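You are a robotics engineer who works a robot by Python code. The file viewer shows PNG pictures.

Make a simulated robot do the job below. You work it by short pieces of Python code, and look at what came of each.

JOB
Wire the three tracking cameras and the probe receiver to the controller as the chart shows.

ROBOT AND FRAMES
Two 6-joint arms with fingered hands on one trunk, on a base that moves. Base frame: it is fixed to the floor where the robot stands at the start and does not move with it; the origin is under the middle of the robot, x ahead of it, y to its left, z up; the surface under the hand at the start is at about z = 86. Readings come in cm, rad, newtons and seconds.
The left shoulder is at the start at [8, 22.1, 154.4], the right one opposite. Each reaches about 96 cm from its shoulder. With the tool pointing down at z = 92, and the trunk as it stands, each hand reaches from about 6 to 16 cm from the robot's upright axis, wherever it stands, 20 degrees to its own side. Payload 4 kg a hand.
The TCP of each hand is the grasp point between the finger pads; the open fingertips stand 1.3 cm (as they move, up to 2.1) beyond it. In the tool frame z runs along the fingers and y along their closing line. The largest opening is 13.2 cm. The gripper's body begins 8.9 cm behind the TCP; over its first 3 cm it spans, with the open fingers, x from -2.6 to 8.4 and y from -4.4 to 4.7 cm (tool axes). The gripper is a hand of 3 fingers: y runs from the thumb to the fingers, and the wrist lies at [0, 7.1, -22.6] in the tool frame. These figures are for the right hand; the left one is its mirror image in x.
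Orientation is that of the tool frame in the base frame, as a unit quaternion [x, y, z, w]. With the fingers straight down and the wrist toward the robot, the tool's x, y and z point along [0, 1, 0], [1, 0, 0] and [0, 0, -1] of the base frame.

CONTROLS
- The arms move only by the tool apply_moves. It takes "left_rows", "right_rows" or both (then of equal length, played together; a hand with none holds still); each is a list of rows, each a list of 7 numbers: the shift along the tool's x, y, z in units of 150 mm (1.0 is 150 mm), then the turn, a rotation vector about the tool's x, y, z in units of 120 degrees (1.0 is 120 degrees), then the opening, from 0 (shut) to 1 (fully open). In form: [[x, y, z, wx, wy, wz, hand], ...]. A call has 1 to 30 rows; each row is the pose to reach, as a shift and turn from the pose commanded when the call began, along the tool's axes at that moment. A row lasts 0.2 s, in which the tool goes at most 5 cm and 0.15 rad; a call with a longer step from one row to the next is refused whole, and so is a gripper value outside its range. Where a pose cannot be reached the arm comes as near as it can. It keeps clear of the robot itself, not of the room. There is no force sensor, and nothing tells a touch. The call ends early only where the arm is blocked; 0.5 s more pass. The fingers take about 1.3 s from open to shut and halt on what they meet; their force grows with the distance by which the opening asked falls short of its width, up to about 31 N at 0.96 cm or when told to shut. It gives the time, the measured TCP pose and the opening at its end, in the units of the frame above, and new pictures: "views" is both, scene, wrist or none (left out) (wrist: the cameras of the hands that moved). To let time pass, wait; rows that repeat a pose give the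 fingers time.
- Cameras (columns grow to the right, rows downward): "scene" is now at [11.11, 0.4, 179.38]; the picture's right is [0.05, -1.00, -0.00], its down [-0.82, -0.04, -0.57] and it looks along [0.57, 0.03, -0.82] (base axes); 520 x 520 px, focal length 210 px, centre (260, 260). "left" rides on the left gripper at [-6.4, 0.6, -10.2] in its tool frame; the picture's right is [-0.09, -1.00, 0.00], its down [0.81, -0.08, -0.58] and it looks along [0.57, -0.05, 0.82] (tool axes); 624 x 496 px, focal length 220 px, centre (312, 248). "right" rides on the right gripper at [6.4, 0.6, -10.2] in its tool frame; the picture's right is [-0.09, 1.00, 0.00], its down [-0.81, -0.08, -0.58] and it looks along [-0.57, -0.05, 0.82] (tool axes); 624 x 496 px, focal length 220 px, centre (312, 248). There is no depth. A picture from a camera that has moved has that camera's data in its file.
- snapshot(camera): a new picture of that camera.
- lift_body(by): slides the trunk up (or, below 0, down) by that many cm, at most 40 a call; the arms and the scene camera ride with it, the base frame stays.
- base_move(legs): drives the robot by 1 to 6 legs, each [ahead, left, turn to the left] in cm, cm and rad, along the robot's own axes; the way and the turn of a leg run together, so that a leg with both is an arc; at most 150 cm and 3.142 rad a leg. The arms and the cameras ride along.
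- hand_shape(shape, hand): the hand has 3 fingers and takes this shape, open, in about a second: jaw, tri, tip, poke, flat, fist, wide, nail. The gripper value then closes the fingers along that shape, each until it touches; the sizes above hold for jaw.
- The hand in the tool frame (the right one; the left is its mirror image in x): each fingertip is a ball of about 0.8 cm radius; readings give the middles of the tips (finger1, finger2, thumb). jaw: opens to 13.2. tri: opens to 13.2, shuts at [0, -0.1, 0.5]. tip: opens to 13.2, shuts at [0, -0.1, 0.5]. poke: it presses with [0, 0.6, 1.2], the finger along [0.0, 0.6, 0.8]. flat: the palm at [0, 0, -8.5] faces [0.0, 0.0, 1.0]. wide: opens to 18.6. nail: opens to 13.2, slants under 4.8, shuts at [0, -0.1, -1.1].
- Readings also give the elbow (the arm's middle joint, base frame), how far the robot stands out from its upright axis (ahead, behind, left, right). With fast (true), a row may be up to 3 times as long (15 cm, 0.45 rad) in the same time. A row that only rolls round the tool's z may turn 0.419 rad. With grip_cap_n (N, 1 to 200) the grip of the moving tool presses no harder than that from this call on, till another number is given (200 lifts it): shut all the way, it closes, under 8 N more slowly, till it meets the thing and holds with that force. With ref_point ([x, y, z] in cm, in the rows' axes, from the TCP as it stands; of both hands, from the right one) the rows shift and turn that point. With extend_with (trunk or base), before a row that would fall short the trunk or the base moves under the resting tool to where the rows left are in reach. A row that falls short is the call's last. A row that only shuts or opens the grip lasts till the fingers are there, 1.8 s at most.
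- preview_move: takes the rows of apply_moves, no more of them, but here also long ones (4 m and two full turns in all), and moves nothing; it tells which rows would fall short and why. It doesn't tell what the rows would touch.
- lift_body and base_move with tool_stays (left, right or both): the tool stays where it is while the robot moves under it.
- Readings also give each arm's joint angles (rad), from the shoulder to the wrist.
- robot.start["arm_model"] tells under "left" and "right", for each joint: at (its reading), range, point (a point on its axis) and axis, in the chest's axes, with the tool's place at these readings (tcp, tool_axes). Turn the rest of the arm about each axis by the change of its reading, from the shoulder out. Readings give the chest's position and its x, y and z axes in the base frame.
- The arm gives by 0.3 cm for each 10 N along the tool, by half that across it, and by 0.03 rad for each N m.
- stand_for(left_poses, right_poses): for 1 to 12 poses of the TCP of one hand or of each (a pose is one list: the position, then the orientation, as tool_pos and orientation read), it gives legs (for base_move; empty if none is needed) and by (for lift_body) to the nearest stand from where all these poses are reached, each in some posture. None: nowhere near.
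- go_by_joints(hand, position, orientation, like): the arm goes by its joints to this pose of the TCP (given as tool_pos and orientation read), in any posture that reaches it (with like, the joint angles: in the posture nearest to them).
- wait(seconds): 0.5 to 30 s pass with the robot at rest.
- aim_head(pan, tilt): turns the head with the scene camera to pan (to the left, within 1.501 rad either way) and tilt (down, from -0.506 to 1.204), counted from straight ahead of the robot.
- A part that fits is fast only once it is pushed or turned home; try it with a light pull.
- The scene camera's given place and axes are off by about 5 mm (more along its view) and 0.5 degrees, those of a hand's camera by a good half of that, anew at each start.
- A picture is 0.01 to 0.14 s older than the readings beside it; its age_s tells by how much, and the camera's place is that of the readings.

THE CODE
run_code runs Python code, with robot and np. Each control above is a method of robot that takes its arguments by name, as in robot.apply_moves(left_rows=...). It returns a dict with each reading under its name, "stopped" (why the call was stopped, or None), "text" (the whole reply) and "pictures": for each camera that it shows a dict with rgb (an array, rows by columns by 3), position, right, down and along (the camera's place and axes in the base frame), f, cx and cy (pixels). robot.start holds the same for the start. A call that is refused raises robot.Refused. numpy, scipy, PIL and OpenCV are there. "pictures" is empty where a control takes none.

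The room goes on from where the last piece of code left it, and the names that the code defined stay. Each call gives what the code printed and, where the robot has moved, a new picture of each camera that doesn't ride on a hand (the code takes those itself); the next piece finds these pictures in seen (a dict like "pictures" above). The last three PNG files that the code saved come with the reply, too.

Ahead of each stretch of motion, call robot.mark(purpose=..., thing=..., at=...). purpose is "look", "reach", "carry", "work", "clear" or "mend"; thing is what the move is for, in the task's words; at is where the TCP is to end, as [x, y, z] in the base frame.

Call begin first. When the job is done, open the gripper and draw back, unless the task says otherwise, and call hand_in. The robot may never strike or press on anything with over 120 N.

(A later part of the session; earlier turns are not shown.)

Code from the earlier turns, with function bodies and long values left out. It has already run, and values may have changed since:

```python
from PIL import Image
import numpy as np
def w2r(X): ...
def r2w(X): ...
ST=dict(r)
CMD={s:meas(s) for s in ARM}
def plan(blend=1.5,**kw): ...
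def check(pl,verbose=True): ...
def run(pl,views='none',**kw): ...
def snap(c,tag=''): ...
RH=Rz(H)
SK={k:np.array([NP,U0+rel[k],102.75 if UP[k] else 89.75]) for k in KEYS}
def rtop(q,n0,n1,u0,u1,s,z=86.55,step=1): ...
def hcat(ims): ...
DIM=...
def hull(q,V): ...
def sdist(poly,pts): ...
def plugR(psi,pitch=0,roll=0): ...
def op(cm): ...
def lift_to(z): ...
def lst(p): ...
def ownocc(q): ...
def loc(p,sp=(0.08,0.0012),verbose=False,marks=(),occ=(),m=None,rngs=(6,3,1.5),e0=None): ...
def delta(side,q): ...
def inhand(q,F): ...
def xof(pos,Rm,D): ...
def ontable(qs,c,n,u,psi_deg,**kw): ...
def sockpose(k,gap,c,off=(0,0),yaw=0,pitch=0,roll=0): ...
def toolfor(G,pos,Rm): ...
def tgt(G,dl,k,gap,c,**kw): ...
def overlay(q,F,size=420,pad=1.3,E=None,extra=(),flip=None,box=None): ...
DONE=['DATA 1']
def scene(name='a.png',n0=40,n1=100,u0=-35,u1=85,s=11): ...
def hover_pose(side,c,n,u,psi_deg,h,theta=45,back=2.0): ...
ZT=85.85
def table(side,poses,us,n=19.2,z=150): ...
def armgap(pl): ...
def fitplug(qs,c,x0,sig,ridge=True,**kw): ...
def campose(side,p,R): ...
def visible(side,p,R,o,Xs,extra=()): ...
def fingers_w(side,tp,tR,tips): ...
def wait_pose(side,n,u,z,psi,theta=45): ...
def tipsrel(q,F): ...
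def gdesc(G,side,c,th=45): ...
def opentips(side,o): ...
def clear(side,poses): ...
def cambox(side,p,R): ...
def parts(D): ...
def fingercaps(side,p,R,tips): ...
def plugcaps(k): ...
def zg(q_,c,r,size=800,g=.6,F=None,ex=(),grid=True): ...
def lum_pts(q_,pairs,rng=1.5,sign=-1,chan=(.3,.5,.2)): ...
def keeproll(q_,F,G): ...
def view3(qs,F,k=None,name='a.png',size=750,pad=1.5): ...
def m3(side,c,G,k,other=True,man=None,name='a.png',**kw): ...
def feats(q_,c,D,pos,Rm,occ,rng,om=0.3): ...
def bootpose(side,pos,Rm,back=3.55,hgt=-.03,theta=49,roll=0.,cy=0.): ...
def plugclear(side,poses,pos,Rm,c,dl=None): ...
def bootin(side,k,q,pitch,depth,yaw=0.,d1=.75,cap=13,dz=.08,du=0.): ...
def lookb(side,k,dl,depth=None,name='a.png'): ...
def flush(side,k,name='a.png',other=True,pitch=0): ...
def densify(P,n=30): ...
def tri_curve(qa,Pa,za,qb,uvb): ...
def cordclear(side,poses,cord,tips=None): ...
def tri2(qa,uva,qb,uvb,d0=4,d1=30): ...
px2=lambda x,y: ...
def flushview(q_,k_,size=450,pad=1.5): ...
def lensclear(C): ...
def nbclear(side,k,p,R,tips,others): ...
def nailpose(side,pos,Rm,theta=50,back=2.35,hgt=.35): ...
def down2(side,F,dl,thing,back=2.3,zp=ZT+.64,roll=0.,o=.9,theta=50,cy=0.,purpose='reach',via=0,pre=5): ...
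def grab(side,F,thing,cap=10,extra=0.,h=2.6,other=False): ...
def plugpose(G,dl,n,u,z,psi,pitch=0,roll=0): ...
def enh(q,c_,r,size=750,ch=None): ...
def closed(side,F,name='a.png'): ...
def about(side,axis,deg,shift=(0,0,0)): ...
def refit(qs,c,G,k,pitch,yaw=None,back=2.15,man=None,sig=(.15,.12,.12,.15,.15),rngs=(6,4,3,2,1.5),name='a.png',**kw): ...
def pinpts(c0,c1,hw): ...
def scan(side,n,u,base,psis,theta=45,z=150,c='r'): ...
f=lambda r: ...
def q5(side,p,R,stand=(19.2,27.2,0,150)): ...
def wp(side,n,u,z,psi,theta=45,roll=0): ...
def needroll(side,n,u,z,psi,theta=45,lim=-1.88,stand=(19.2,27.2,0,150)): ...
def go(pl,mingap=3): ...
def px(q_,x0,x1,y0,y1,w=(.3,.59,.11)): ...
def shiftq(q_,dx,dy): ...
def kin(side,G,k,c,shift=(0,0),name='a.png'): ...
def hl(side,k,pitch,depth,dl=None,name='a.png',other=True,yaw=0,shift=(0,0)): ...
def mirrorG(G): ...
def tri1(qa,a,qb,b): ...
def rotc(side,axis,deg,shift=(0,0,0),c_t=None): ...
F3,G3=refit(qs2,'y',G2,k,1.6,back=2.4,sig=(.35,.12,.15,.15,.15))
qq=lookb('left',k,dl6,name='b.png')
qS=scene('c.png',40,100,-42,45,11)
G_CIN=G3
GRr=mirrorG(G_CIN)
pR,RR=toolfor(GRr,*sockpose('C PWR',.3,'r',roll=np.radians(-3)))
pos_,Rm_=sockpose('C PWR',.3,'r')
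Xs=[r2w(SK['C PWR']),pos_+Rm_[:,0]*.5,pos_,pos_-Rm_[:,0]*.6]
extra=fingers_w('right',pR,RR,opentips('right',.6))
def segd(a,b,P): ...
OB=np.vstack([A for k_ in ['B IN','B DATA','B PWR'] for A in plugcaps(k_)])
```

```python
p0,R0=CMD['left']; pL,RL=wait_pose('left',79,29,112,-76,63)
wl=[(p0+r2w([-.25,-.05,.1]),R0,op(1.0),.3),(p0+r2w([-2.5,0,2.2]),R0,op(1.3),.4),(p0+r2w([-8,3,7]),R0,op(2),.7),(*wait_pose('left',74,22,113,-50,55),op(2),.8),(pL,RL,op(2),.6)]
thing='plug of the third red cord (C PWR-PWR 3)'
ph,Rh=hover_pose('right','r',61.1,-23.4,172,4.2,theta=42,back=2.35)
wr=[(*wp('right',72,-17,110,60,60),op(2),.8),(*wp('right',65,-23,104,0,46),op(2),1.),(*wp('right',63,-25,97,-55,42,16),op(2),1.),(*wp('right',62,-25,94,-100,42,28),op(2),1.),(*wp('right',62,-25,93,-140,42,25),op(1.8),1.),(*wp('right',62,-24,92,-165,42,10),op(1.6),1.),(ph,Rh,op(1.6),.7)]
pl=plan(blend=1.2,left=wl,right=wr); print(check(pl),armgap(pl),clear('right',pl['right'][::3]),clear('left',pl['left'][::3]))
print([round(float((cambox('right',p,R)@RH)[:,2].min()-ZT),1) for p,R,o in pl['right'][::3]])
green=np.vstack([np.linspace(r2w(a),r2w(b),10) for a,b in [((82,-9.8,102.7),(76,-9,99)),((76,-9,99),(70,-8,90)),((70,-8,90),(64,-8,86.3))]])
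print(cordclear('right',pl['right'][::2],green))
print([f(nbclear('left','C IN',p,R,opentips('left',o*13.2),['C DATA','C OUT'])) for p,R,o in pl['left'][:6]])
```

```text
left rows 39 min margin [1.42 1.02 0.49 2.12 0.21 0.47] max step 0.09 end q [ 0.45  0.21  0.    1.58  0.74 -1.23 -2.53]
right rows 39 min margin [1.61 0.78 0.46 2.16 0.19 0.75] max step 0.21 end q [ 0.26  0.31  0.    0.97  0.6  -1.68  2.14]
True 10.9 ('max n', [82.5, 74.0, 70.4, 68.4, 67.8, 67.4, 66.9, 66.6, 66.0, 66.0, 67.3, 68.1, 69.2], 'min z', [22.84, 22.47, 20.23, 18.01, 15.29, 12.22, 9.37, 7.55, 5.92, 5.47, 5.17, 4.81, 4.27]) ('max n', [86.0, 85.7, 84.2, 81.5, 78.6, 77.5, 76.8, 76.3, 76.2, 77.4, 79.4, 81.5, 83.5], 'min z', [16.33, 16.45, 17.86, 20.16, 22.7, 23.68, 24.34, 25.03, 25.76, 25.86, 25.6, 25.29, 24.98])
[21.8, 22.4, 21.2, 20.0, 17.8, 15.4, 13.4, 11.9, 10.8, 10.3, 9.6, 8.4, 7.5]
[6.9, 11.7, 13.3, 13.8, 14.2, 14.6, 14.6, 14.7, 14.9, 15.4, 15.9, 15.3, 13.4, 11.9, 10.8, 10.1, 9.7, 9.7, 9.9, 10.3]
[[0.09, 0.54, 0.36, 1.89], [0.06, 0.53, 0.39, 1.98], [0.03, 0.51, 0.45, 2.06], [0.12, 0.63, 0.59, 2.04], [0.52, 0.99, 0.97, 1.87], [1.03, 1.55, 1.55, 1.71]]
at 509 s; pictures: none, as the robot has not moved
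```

```python
robot.mark(purpose='reach',thing=thing,at=lst(ph))
go(pl)
q=loc(snap('right'),sp=(.15,.002),verbose=True); ql=loc(snap('left'),sp=(.15,.002))
F=ontable([q],'r',61.1,-23.4,166,rngs=(14,8,5,3,2,1.5)); print(tipsrel(q,F).round(2).tolist(),w2r(delta('right',q)[0]).round(2))
hcat([Image.fromarray(q['rgb']).resize((880,700)),overlay(q,F,700,pad=2.2,E=F['E'][0])]).save('a.png')
hcat([Image.fromarray(ql['rgb']).resize((1130,900)),flushview(ql,'C IN')]).save('b.png')
```

```text
left rows 39 min margin [1.42 1.02 0.49 2.12 0.21 0.47] max step 0.09 end q [ 0.45  0.21  0.    1.58  0.74 -1.23 -2.53]
right rows 39 min margin [1.61 0.78 0.46 2.16 0.19 0.75] max step 0.21 end q [ 0.26  0.31  0.    0.97  0.6  -1.68  2.14]
arm gap 10.9
left t 518.9 rig [ 79.48  28.36 112.22] err [-0.04  0.17  0.09] rot [ 0.01  0.17 -0.01] open 1.95
right t 518.9 rig [ 61.02 -23.04  90.55] err [-0.12  0.05 -0.09] rot [-0.11  0.17  0.12] open 1.69
loc right 385 0 pts 0 e [0. 0. 0.] [0. 0. 0.] sd [0.15 0.15 0.15] bias 0.0 rms 0.0
r mid [ 61.24 -23.37  86.43] ypr [163.4  -0.4  -0. ] sd [0.02 0.01 0.01] [0.2 0.2 0.1] n [140] rms 0.26 bias [-0.1  -0.17] bw 0.76
[[-2.49, 1.62, 4.43], [-0.86, 0.69, 5.89], [-2.52, -2.16, 4.12]] [ 0.25  0.07 -0.17]
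at 519 s; pictures: scene, a.png, b.png
```

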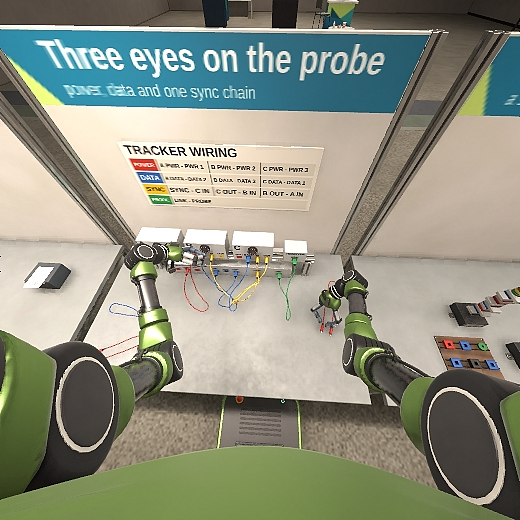

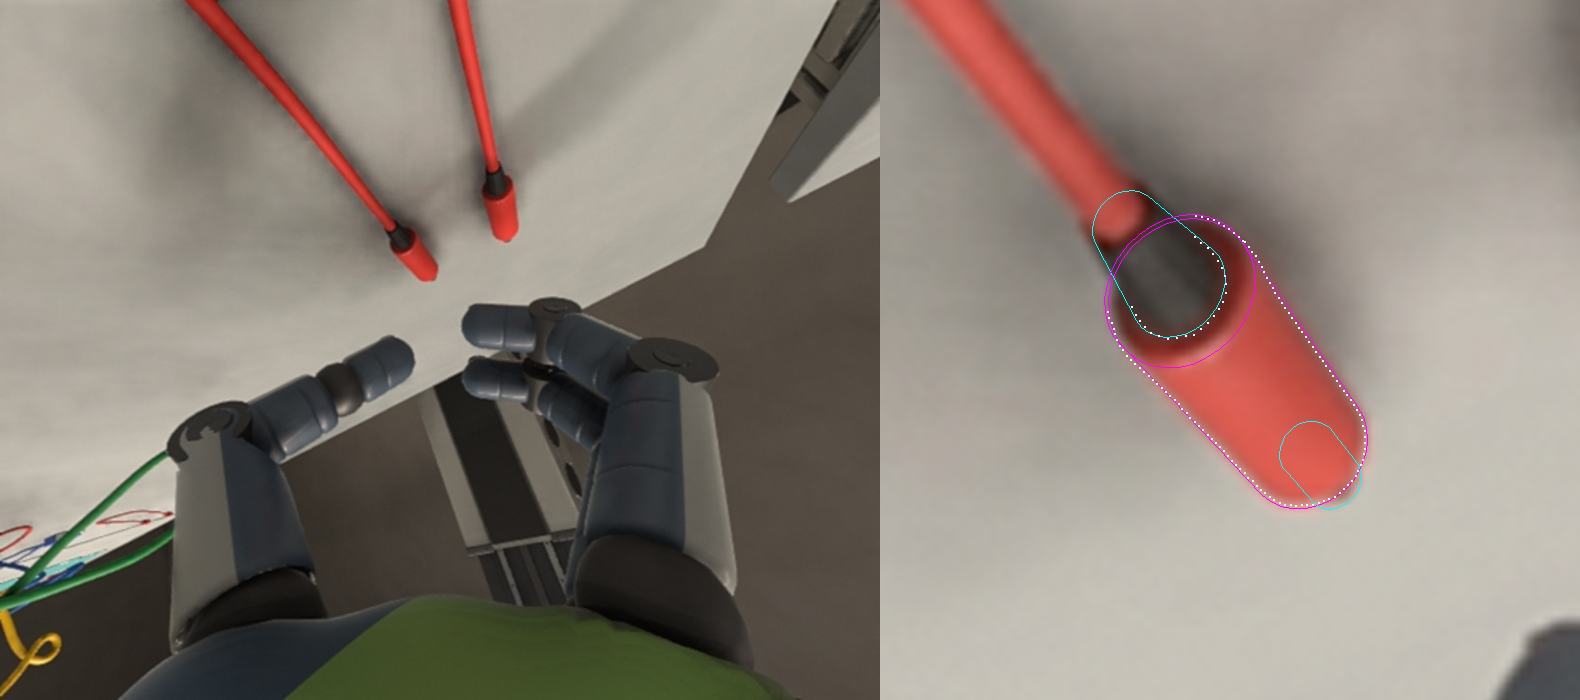

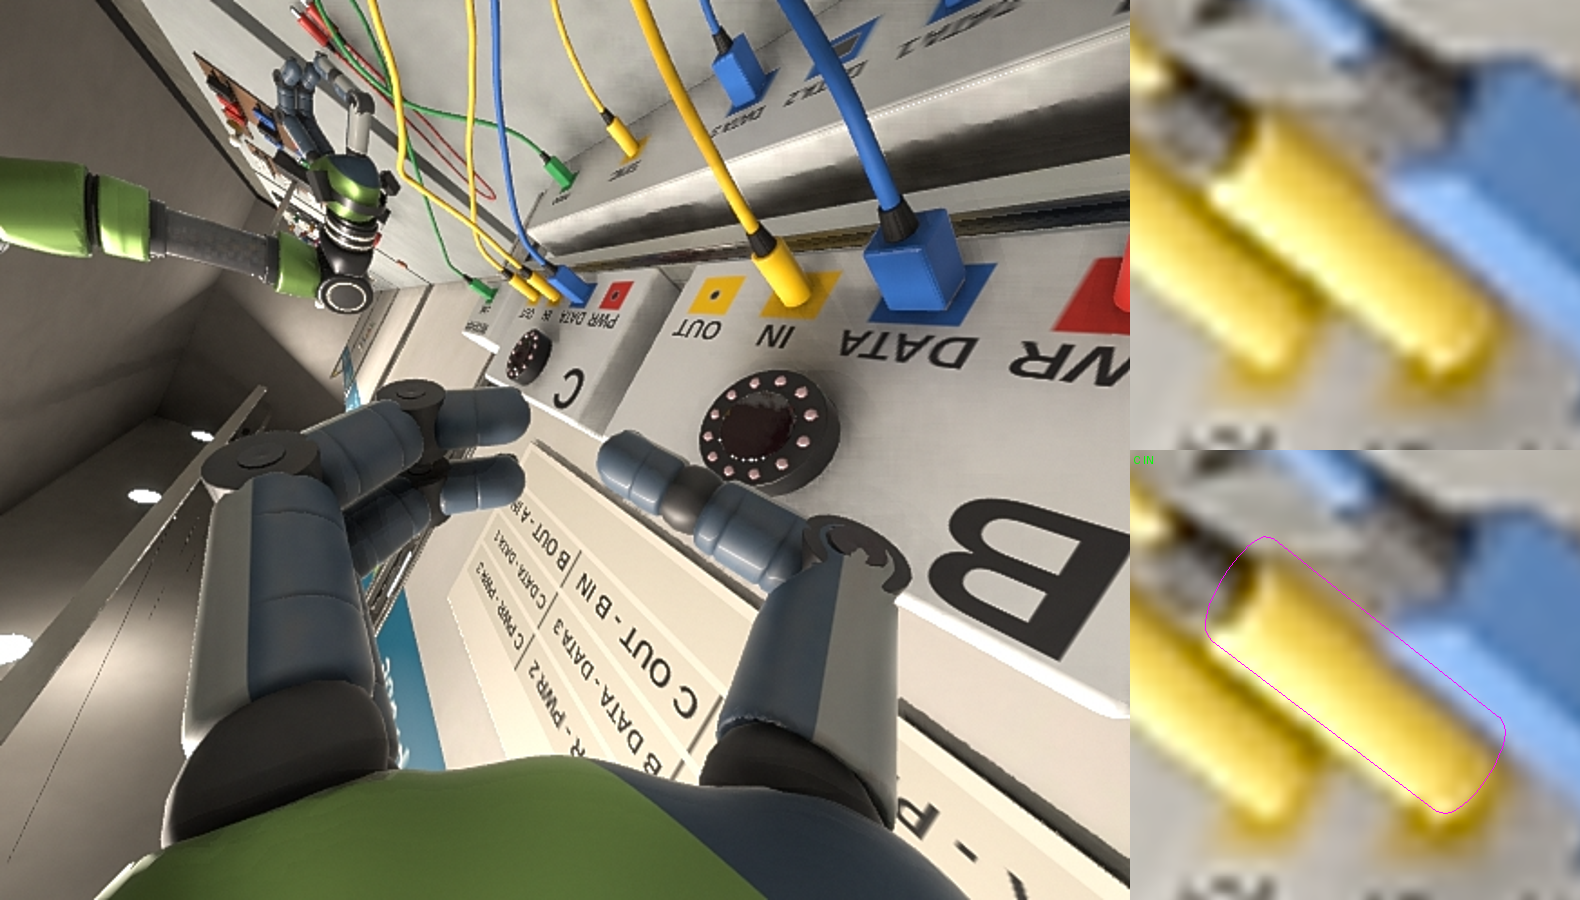

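```python
robot.mark(purpose='reach',thing=thing,at=lst(F['pos']-F['R'][:,0]*2.3))
lift_to(155.6); print(ST['chest position'])
q=loc(snap('right'),sp=(.15,.002)); dlR=delta('right',q)
F=ontable([q],'r',61.24,-23.37,163.4,rngs=(8,5,3,2,1.5)); print(tipsrel(q,F).round(2).tolist(),w2r(dlR[0]).round(2))
rtop(q,56,70,-33,-19,55,z=86.1,step=1).save('b.png')
q1,F1=down2('right',F,dlR,thing,back=2.3,zp=ZT+.72,o=1.05,theta=43,pre=-6,roll=-5,cy=.05)
```

```text
[19.32, -2.54, 155.59]
r mid [ 61.07 -23.3   86.43] ypr [163.3  -0.3   0. ] sd [0.03 0.01 0.01] [0.2 0.2 0.1] n [133] rms 0.27 bias [-0.1   0.03] bw 0.77
[[-2.56, 1.63, 2.46], [-0.92, 0.7, 3.92], [-2.58, -2.15, 2.14]] [ 0.16 -0.01  0.04]
right t 521.7 rig [ 60.89 -22.89  86.43] err [-0.02  0.14  0.14] rot [ 0.15 -0.05 -0.16] open 1.04
r mid [ 61.   -23.45  86.43] ypr [163.8  -0.3  -0. ] sd [0.04 0.02 0.01] [0.3 0.2 0.1] n [81] rms 0.34 bias [-0.1   0.17] bw 0.75
tips [[1.18, 1.33, -1.14], [-1.18, 1.36, -1.11], [-0.02, -1.13, -1.28]] rel plug [[-2.48, 1.29, 0.52], [-0.85, 0.24, 1.86], [-2.41, -1.48, 0.31]] true-cmd [ 0.25 -0.05  0.21] was [ 0.16 -0.01  0.04]
at 522 s; pictures: scene, b.png, a.png
```

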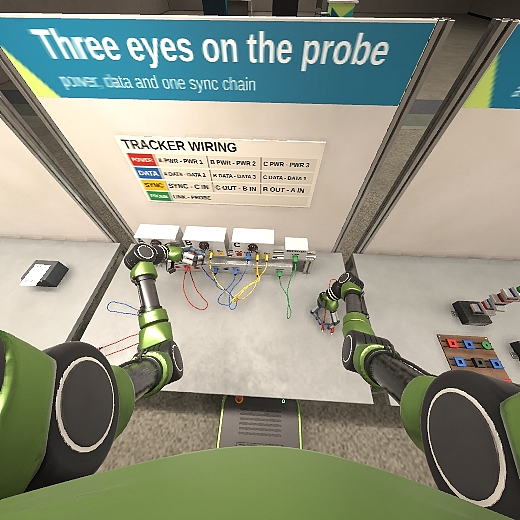

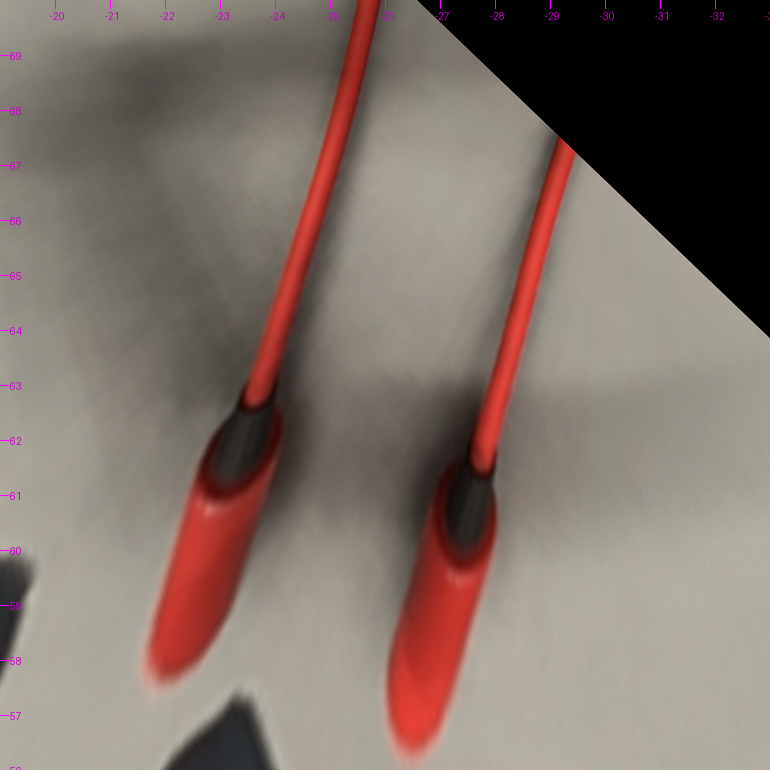

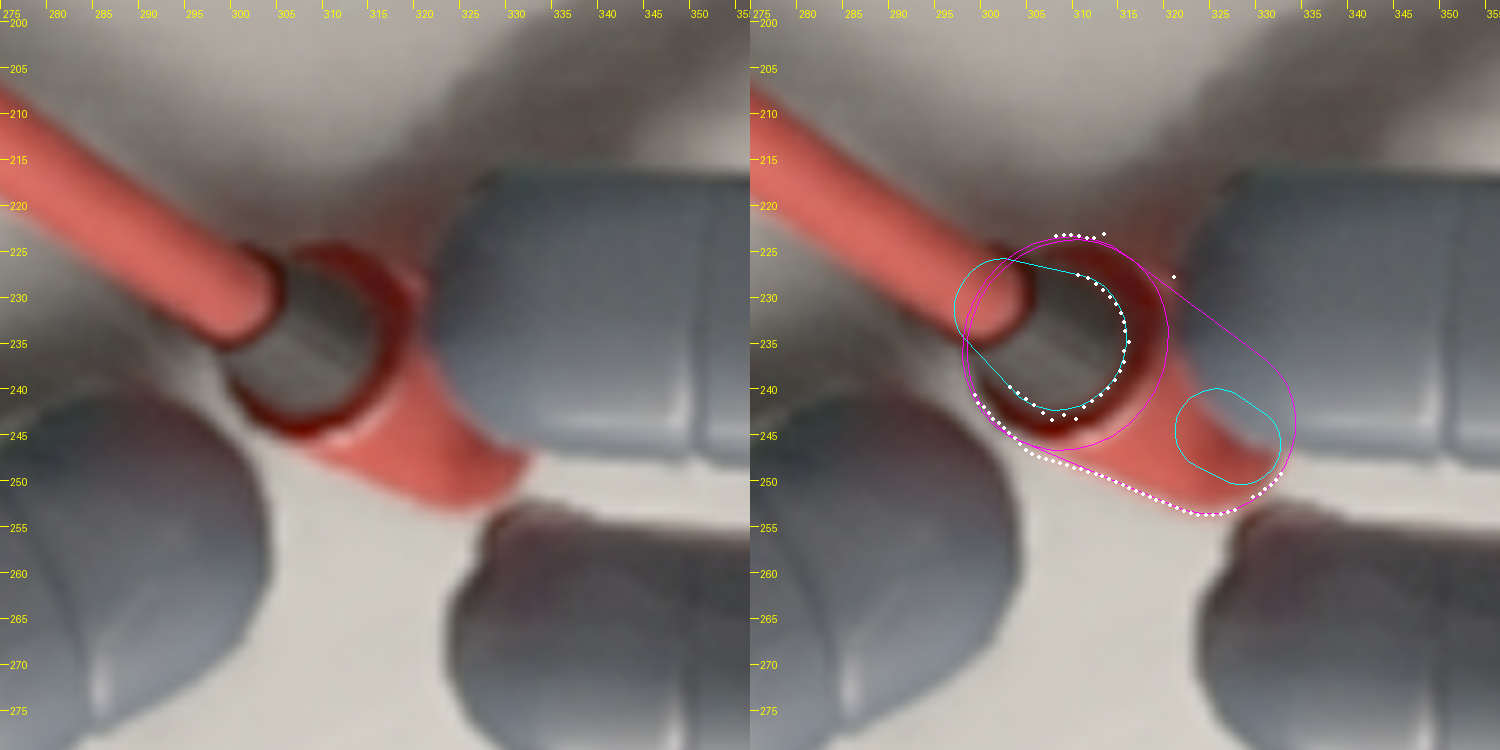

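```python
p0,R0=CMD['right']; p1=p0+F1['R'][:,1]*.12+F1['R'][:,0]*.12+[0,0,-.22]
robot.mark(purpose='reach',thing=thing,at=lst(p1))
run({'right':[(p1,R0,op(1.05)),(p1,R0,op(1.05)),(p1,R0,0.)]},grip_cap_n=5)
qc,Fc,G=closed('right',F1)
```

```text
right t 523.0 rig [ 60.95 -23.09  86.43] err [0.19 0.02 0.36] rot [-0.03 -0.29 -0.16] open 0.42
r mid [ 61.   -23.36  86.45] ypr [163.   -0.1  -0. ] sd [0.07 0.04 0.02] [0.4 0.4 0.1] n [57] rms 0.51 bias [-0.1   0.04] bw 0.76
closed [[1.23, 1.38, -1.16], [-1.31, 0.63, -1.22], [-0.05, -0.95, -1.3]] [[-2.53, 1.4, 0.43], [-1.03, -0.41, 1.64], [-2.33, -1.29, 0.31]] [ 2.44 -0.13 -0.09] yaw,pitch,roll [-6.1  2.8 -4.7] true-cmd [0.39 0.07 0.35]
at 523 s; pictures: scene, a.png
```

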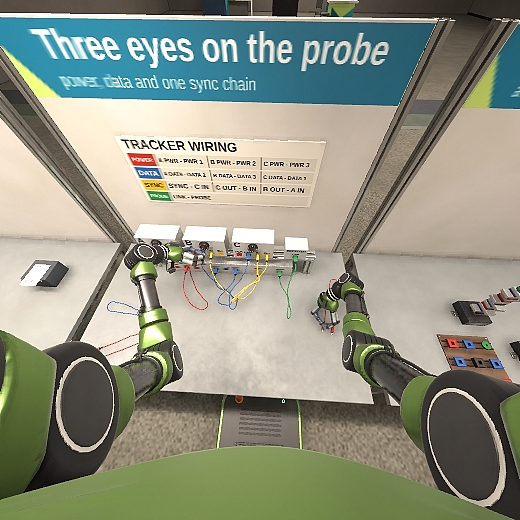

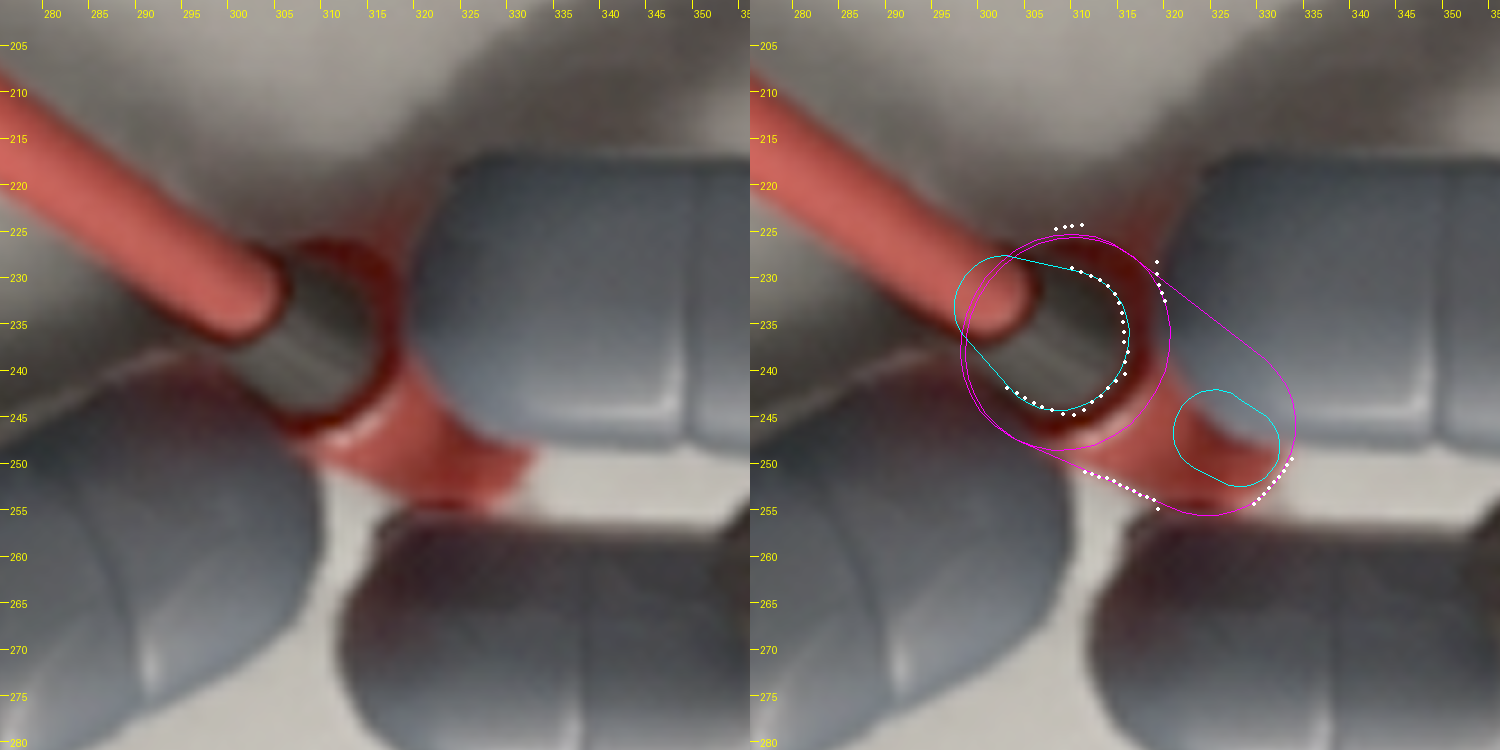

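```python
p0,R0=CMD['right']; hd=np.radians(206); a_=plugpose(G,dlR,65.3+2.35*np.cos(hd),-28.65+2.35*np.sin(hd),ZT+1.6,206)
pl=plan(blend=1.,right=[(p0+[0,0,1.4],R0,0.,.35),(a_[0]+[0,0,.3],a_[1],0.,.9),(*a_,0.,.3)])
robot.mark(purpose='carry',thing=thing+': rest it on the cord for a deeper grip',at=lst(a_[0]))
if check(pl):
    run(pl,grip_cap_n=8)
    F2,G2,dl2,qs=m3('right','r',G,None,other=False)
    q=qs[0]; print('pivot',w2r(F2['pos']-F2['R'][:,0]*2.35)-[0,0,ZT])
    hcat([zg(q,(300,225),110,800),rtop(q,58,74,-36,-20,50,z=86.05,step=1)]).save('b.png')
```

```text
right rows 9 min margin [1.62 1.48 0.57 2.32 0.27 0.82] max step 0.09 end q [ 0.14  0.52  0.    0.6   0.23 -1.73  1.6 ]
right t 525.4 rig [ 64.29 -28.72  87.19] err [ 0.05 -0.02 -0.19] rot [ 0.06  0.18 -0.2 ] open 0.21
pivot shift [ 0.02 -0.01 -0.11] yaw,pitch [-154.5    2. ] tip sd [0.059 0.026 0.021] n [74] rms 0.29
front face from pinch [ 2.43 -0.14 -0.12] yaw,pitch,roll [-6.5  4.8 -4.7] tips rel [[-2.46, 1.22, 0.43], [-1.06, -0.4, 1.62], [-2.18, -1.19, 0.32]]
true-cmd [ 0.08  0.17 -0.28] tips [[1.18, 1.21, -1.05], [-1.18, 0.59, -1.22], [-0.03, -0.84, -1.14]]
pivot [ 65.236 -28.476   1.167]
at 525 s; pictures: scene, a.png, b.png
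```

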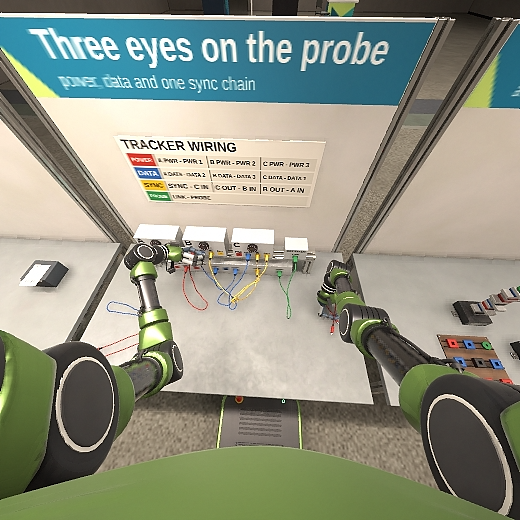

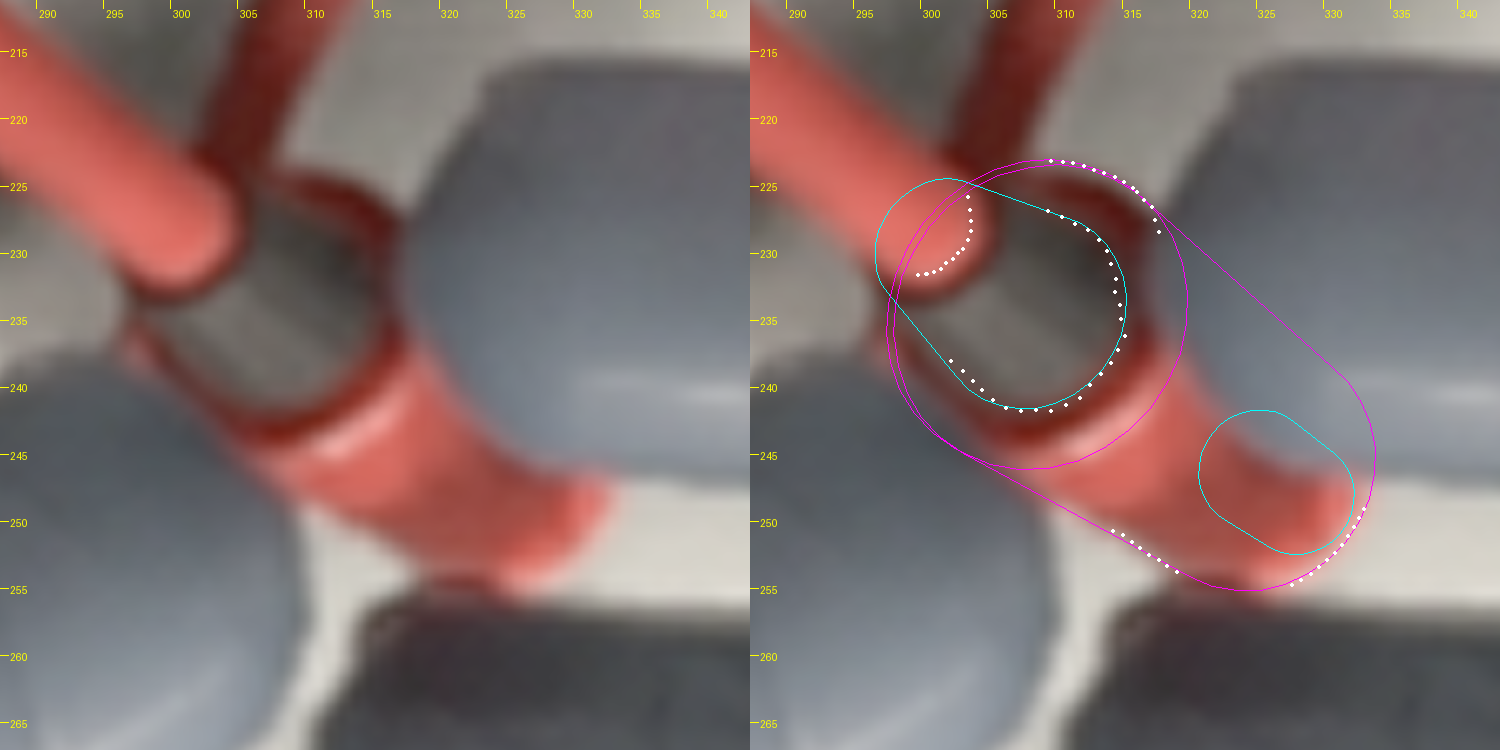

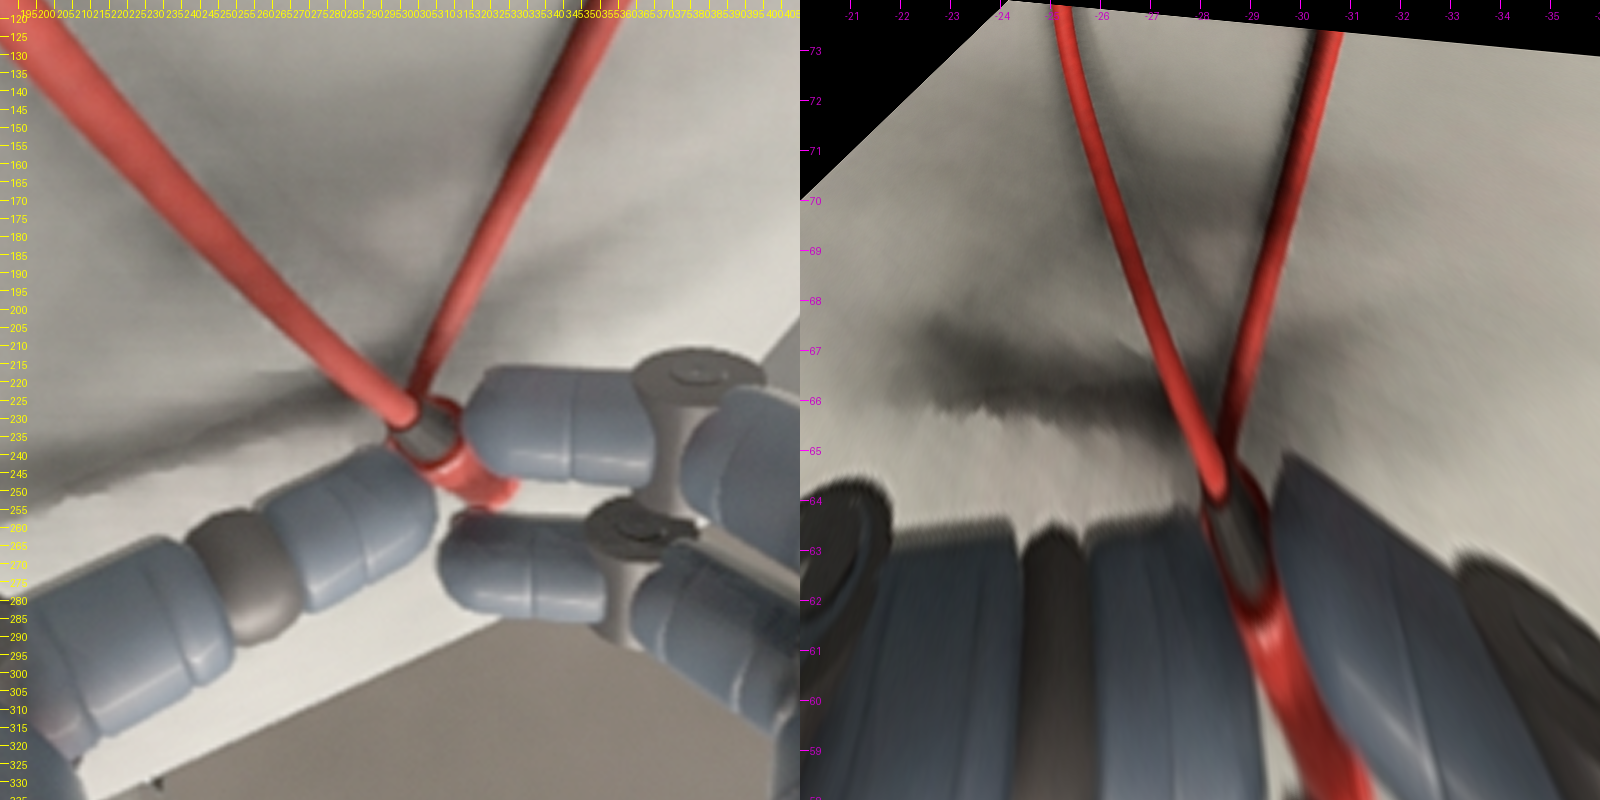

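```python
p0,R0=CMD['right']; p1=p0-[0,0,.15]; p2=p1-[0,0,.38]
robot.mark(purpose='reach',thing=thing+': deeper grip',at=lst(p2))
run({'right':[(p1,R0,0.),(p1,R0,0.),(p1,R0,op(1.2)),((p1+p2)/2,R0,op(1.2)),(p2,R0,op(1.2))]},grip_cap_n=5)
q=loc(snap('right'),sp=(.15,.002)); x_=F2['x'].copy(); x_[2]=ZT+.9; x_[4]=-.1
F3=fitplug([q],'r',x_,[.15,.15,.15,.1,.1,.001],occ=[ownocc(q)],sb=.1,rngs=(8,5,3,2,1.5),ridge=False)
print(ST['right_fingertips'],tipsrel(q,F3).round(2).tolist(),w2r(delta('right',q)[0]).round(2)); view3([q],F3,pad=2.2)
```

```text
right t 527.5 rig [ 64.39 -28.72  86.79] err [ 0.16 -0.02 -0.06] rot [-0.06  0.27 -0.18] open 1.18
r mid [ 64.48 -28.96  86.84] ypr [-154.6   -4.4   -0. ] sd [0.09 0.02 0.03] [0.3 0.3 0.1] n [85] rms 0.15 bias [-0.1   0.03] bw 0.72
[[1.19, 1.43, -0.96], [-1.17, 1.46, -1.15], [-0.03, -1.48, -1.24]] [[-2.4, 1.4, 0.25], [-1.0, 0.36, 1.85], [-2.44, -1.8, -0.02]] [ 0.14  0.11 -0.04]
at 527 s; pictures: scene, a.png
```

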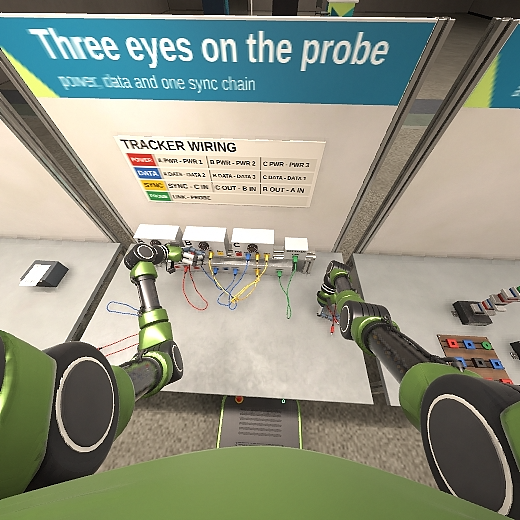

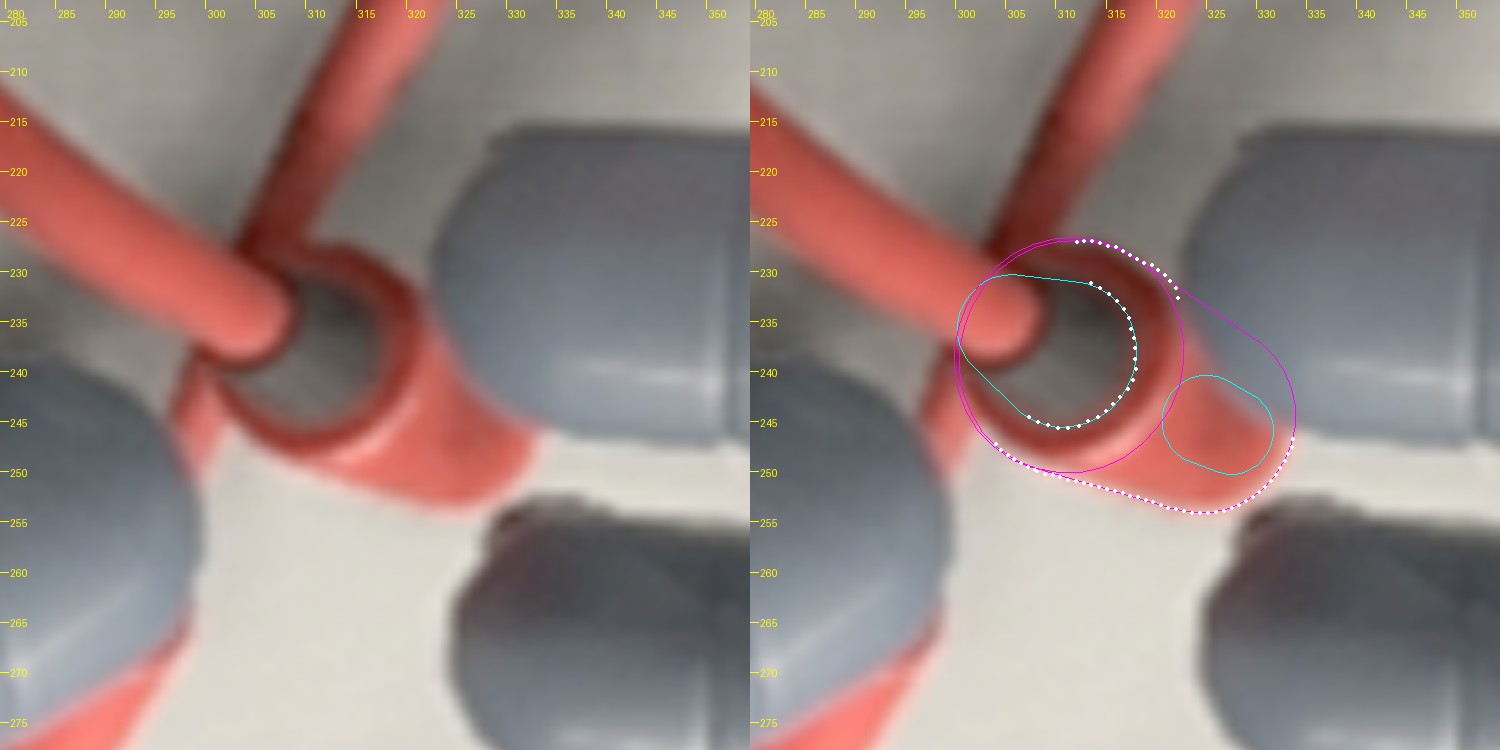

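```python
p1,R1=rotc('right',F3['R'][:,0],-4,F3['R'][:,1]*.15+F3['R'][:,0]*.05+[0,0,-.17])
robot.mark(purpose='reach',thing=thing+': deeper grip',at=lst(p1))
run({'right':[(p1,R1,op(1.2)),(p1,R1,op(1.2)),(p1,R1,0.)]},grip_cap_n=6)
def closed2(side,F3,name='a.png'):
    qc=loc(snap(side),sp=(.15,.002)); c=F3['c']; best=None; sx=1 if side=='right' else -1
    for dy in (0,-8,-15):
        for dp in (0,6):
            piv=F3['pos']-F3['R'][:,0]*2.35; Rm=plugR(F3['x'][3]+np.radians(sx*dy),F3['x'][4]+np.radians(dp)); pos=piv+Rm[:,0]*2.35
            Fx=fitplug([qc],c,xof(pos,Rm,DIM[c]),[.2,.2,.2,.15,.15,.001],occ=[ownocc(qc)],sb=.1,rngs=(5,3,2,1.5),ridge=False)
            e=Fx['E'][0]; d=np.min([np.abs(sdist(hull(qc,v@Fx['R'].T+Fx['pos']),e)) for kk,v in parts(DIM[c]).items() if kk in('body','boot')],0); sc=(d<.5).sum()
            if best is None or sc>best[0]: best=(sc,Fx)
    Fc=best[1]; G=inhand(qc,Fc); print('best',best[0],ST[side+'_fingertips'],tipsrel(qc,Fc).round(2).tolist(),gdesc(G,side,c),w2r(delta(side,qc)[0]).round(2)); view3([qc],Fc,name=name,pad=2.2); return qc,Fc,G
qc,Fc,G=closed2('right',F3)
```

```text
right t 530.2 rig [ 64.21 -28.91  86.69] err [-0.03 -0.07  0.  ] rot [-0.22 -0.3  -0.45] open 0.44
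r mid [ 64.58 -29.21  86.64] ypr [-155.7   -9.8    0. ] sd [0.11 0.03 0.03] [0.6 0.3 0.1] n [57] rms 0.2 bias [-0.1 -0. ] bw 0.72
r mid [ 64.58 -29.21  86.64] ypr [-155.7   -9.8    0. ] sd [0.11 0.03 0.03] [0.5 0.3 0.1] n [56] rms 0.17 bias [-0.1  -0.01] bw 0.72
r mid [ 64.58 -29.21  86.64] ypr [-155.8   -9.8    0. ] sd [0.11 0.03 0.03] [0.5 0.3 0.1] n [55] rms 0.18 bias [-0.1  0. ] bw 0.72
r mid [ 64.57 -29.21  86.64] ypr [-156.    -9.8    0. ] sd [0.11 0.03 0.03] [0.5 0.3 0.1] n [56] rms 0.17 bias [-0.1 -0. ] bw 0.72
r mid [ 64.55 -29.2   86.64] ypr [-156.6   -9.5    0. ] sd [0.11 0.03 0.03] [0.5 0.3 0.1] n [57] rms 0.15 bias [-0.1 -0. ] bw 0.71
r mid [ 64.5  -29.18  86.64] ypr [-157.8   -8.9    0. ] sd [0.11 0.03 0.03] [0.5 0.4 0.1] n [49] rms 0.19 bias [-0.1  -0.02] bw 0.71
best 56 [[1.14, 1.09, -1.03], [-1.25, 0.72, -1.17], [-0.01, -1.12, -1.17]] [[-2.36, 1.13, -0.1], [-1.12, -0.15, 1.55], [-2.15, -1.4, -0.05]] ('front face from pinch', array([ 2.28, -0.18, -0.18]), 'yaw,pitch,roll', array([-7.9, -6.7, -1. ])) [ 0.13 -0.13 -0.21]
at 530 s; pictures: scene, a.png
```

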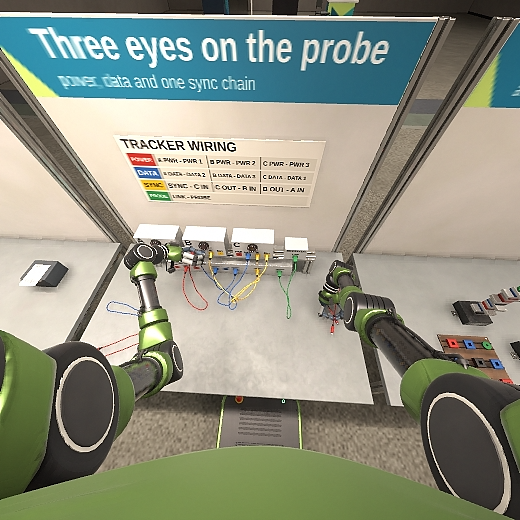

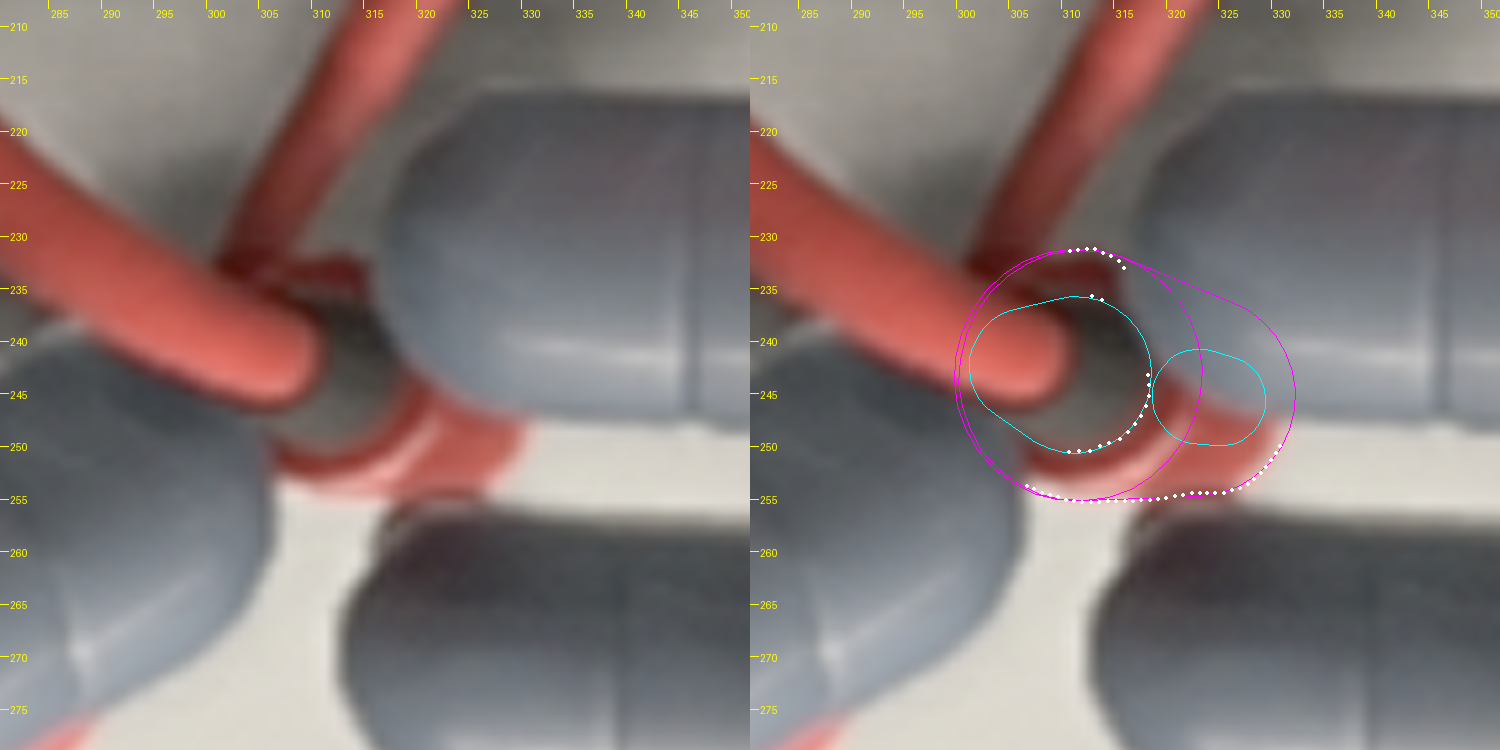

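```python
k='C PWR'; p0,R0=CMD['right']; dl0=(r2w([.05,.05,-.1]),np.eye(3)); tips=np.array(ST['right_fingertips'])
PP=lambda n,u,z,ps,pi=0,ro=0: plugpose(G,dl0,n,u,z,ps,pi,ro)
a3=tgt(G,dl0,k,3.,'r',off=(0,.6),roll=np.radians(-6))
wr=[(p0+[0,0,2.2],R0,0.,.3),(*PP(61.5,-29,91,222,-6,22),0.,.9),(*PP(61,-28,92,255,-6,28),0.,1.),(*PP(61,-25,94,290,-4,24),0.,1.),(*PP(61,-18,98,325,-2,16),0.,1.),(*PP(61,-5,104,350,0,8),0.,.9),(*PP(64,9,106.5,360,0,0),0.,.8),(*PP(73,15.5,105.5,360,0,-5),0.,.7),(*a3,0.,.6)]
pl=plan(blend=2.,right=wr); print(check(pl),armgap(pl),clear('right',pl['right'][::3]))
print(cordclear('right',pl['right'][::2],green,tips))
for ro in (-12,-6,0):
    for gap in (.2,-.92):
        p_,R_=toolfor(G,*sockpose(k,gap,'r',roll=np.radians(ro))); print(ro,gap,f(nbclear('right',k,p_,R_,tips,['C DATA'])))
ql=loc(snap('left'),sp=(.15,.002)); qS=scene('c.png',50,100,-20,45,14); Image.fromarray(ql['rgb']).resize((1248,992)).save('b.png')
```

```text
right rows 37 min margin [0.83 0.75 0.45 2.   0.03 1.37] max step 0.16 end q [-0.83  0.52  0.    1.01 -0.87 -1.67 -0.13]
True 3.5 ('max n', [71.8, 70.7, 67.9, 65.5, 63.9, 62.9, 61.7, 61.3, 61.5, 63.7, 70.1, 77.3, 82.3], 'min z', [0.41, 3.04, 3.94, 4.27, 5.29, 6.95, 9.78, 13.86, 17.84, 19.4, 18.92, 17.57, 16.44])
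[13.2, 13.2, 12.6, 12.2, 12.6, 13.5, 14.8, 15.5, 14.6, 13.8, 13.6, 15.1, 16.8, 19.3, 21.2, 20.9, 20.4, 19.1, 18.8]
-12 0.2 [0.24, 1.38, 4.17]
-12 -0.92 [-0.04, 0.26, 3.37]
-6 0.2 [-0.12, 1.38, 4.34]
-6 -0.92 [-0.27, 0.26, 3.57]
0 0.2 [-0.5, 1.38, 4.54]
0 -0.92 [-0.68, 0.26, 3.81]
at 530 s; pictures: c.png, b.png
```

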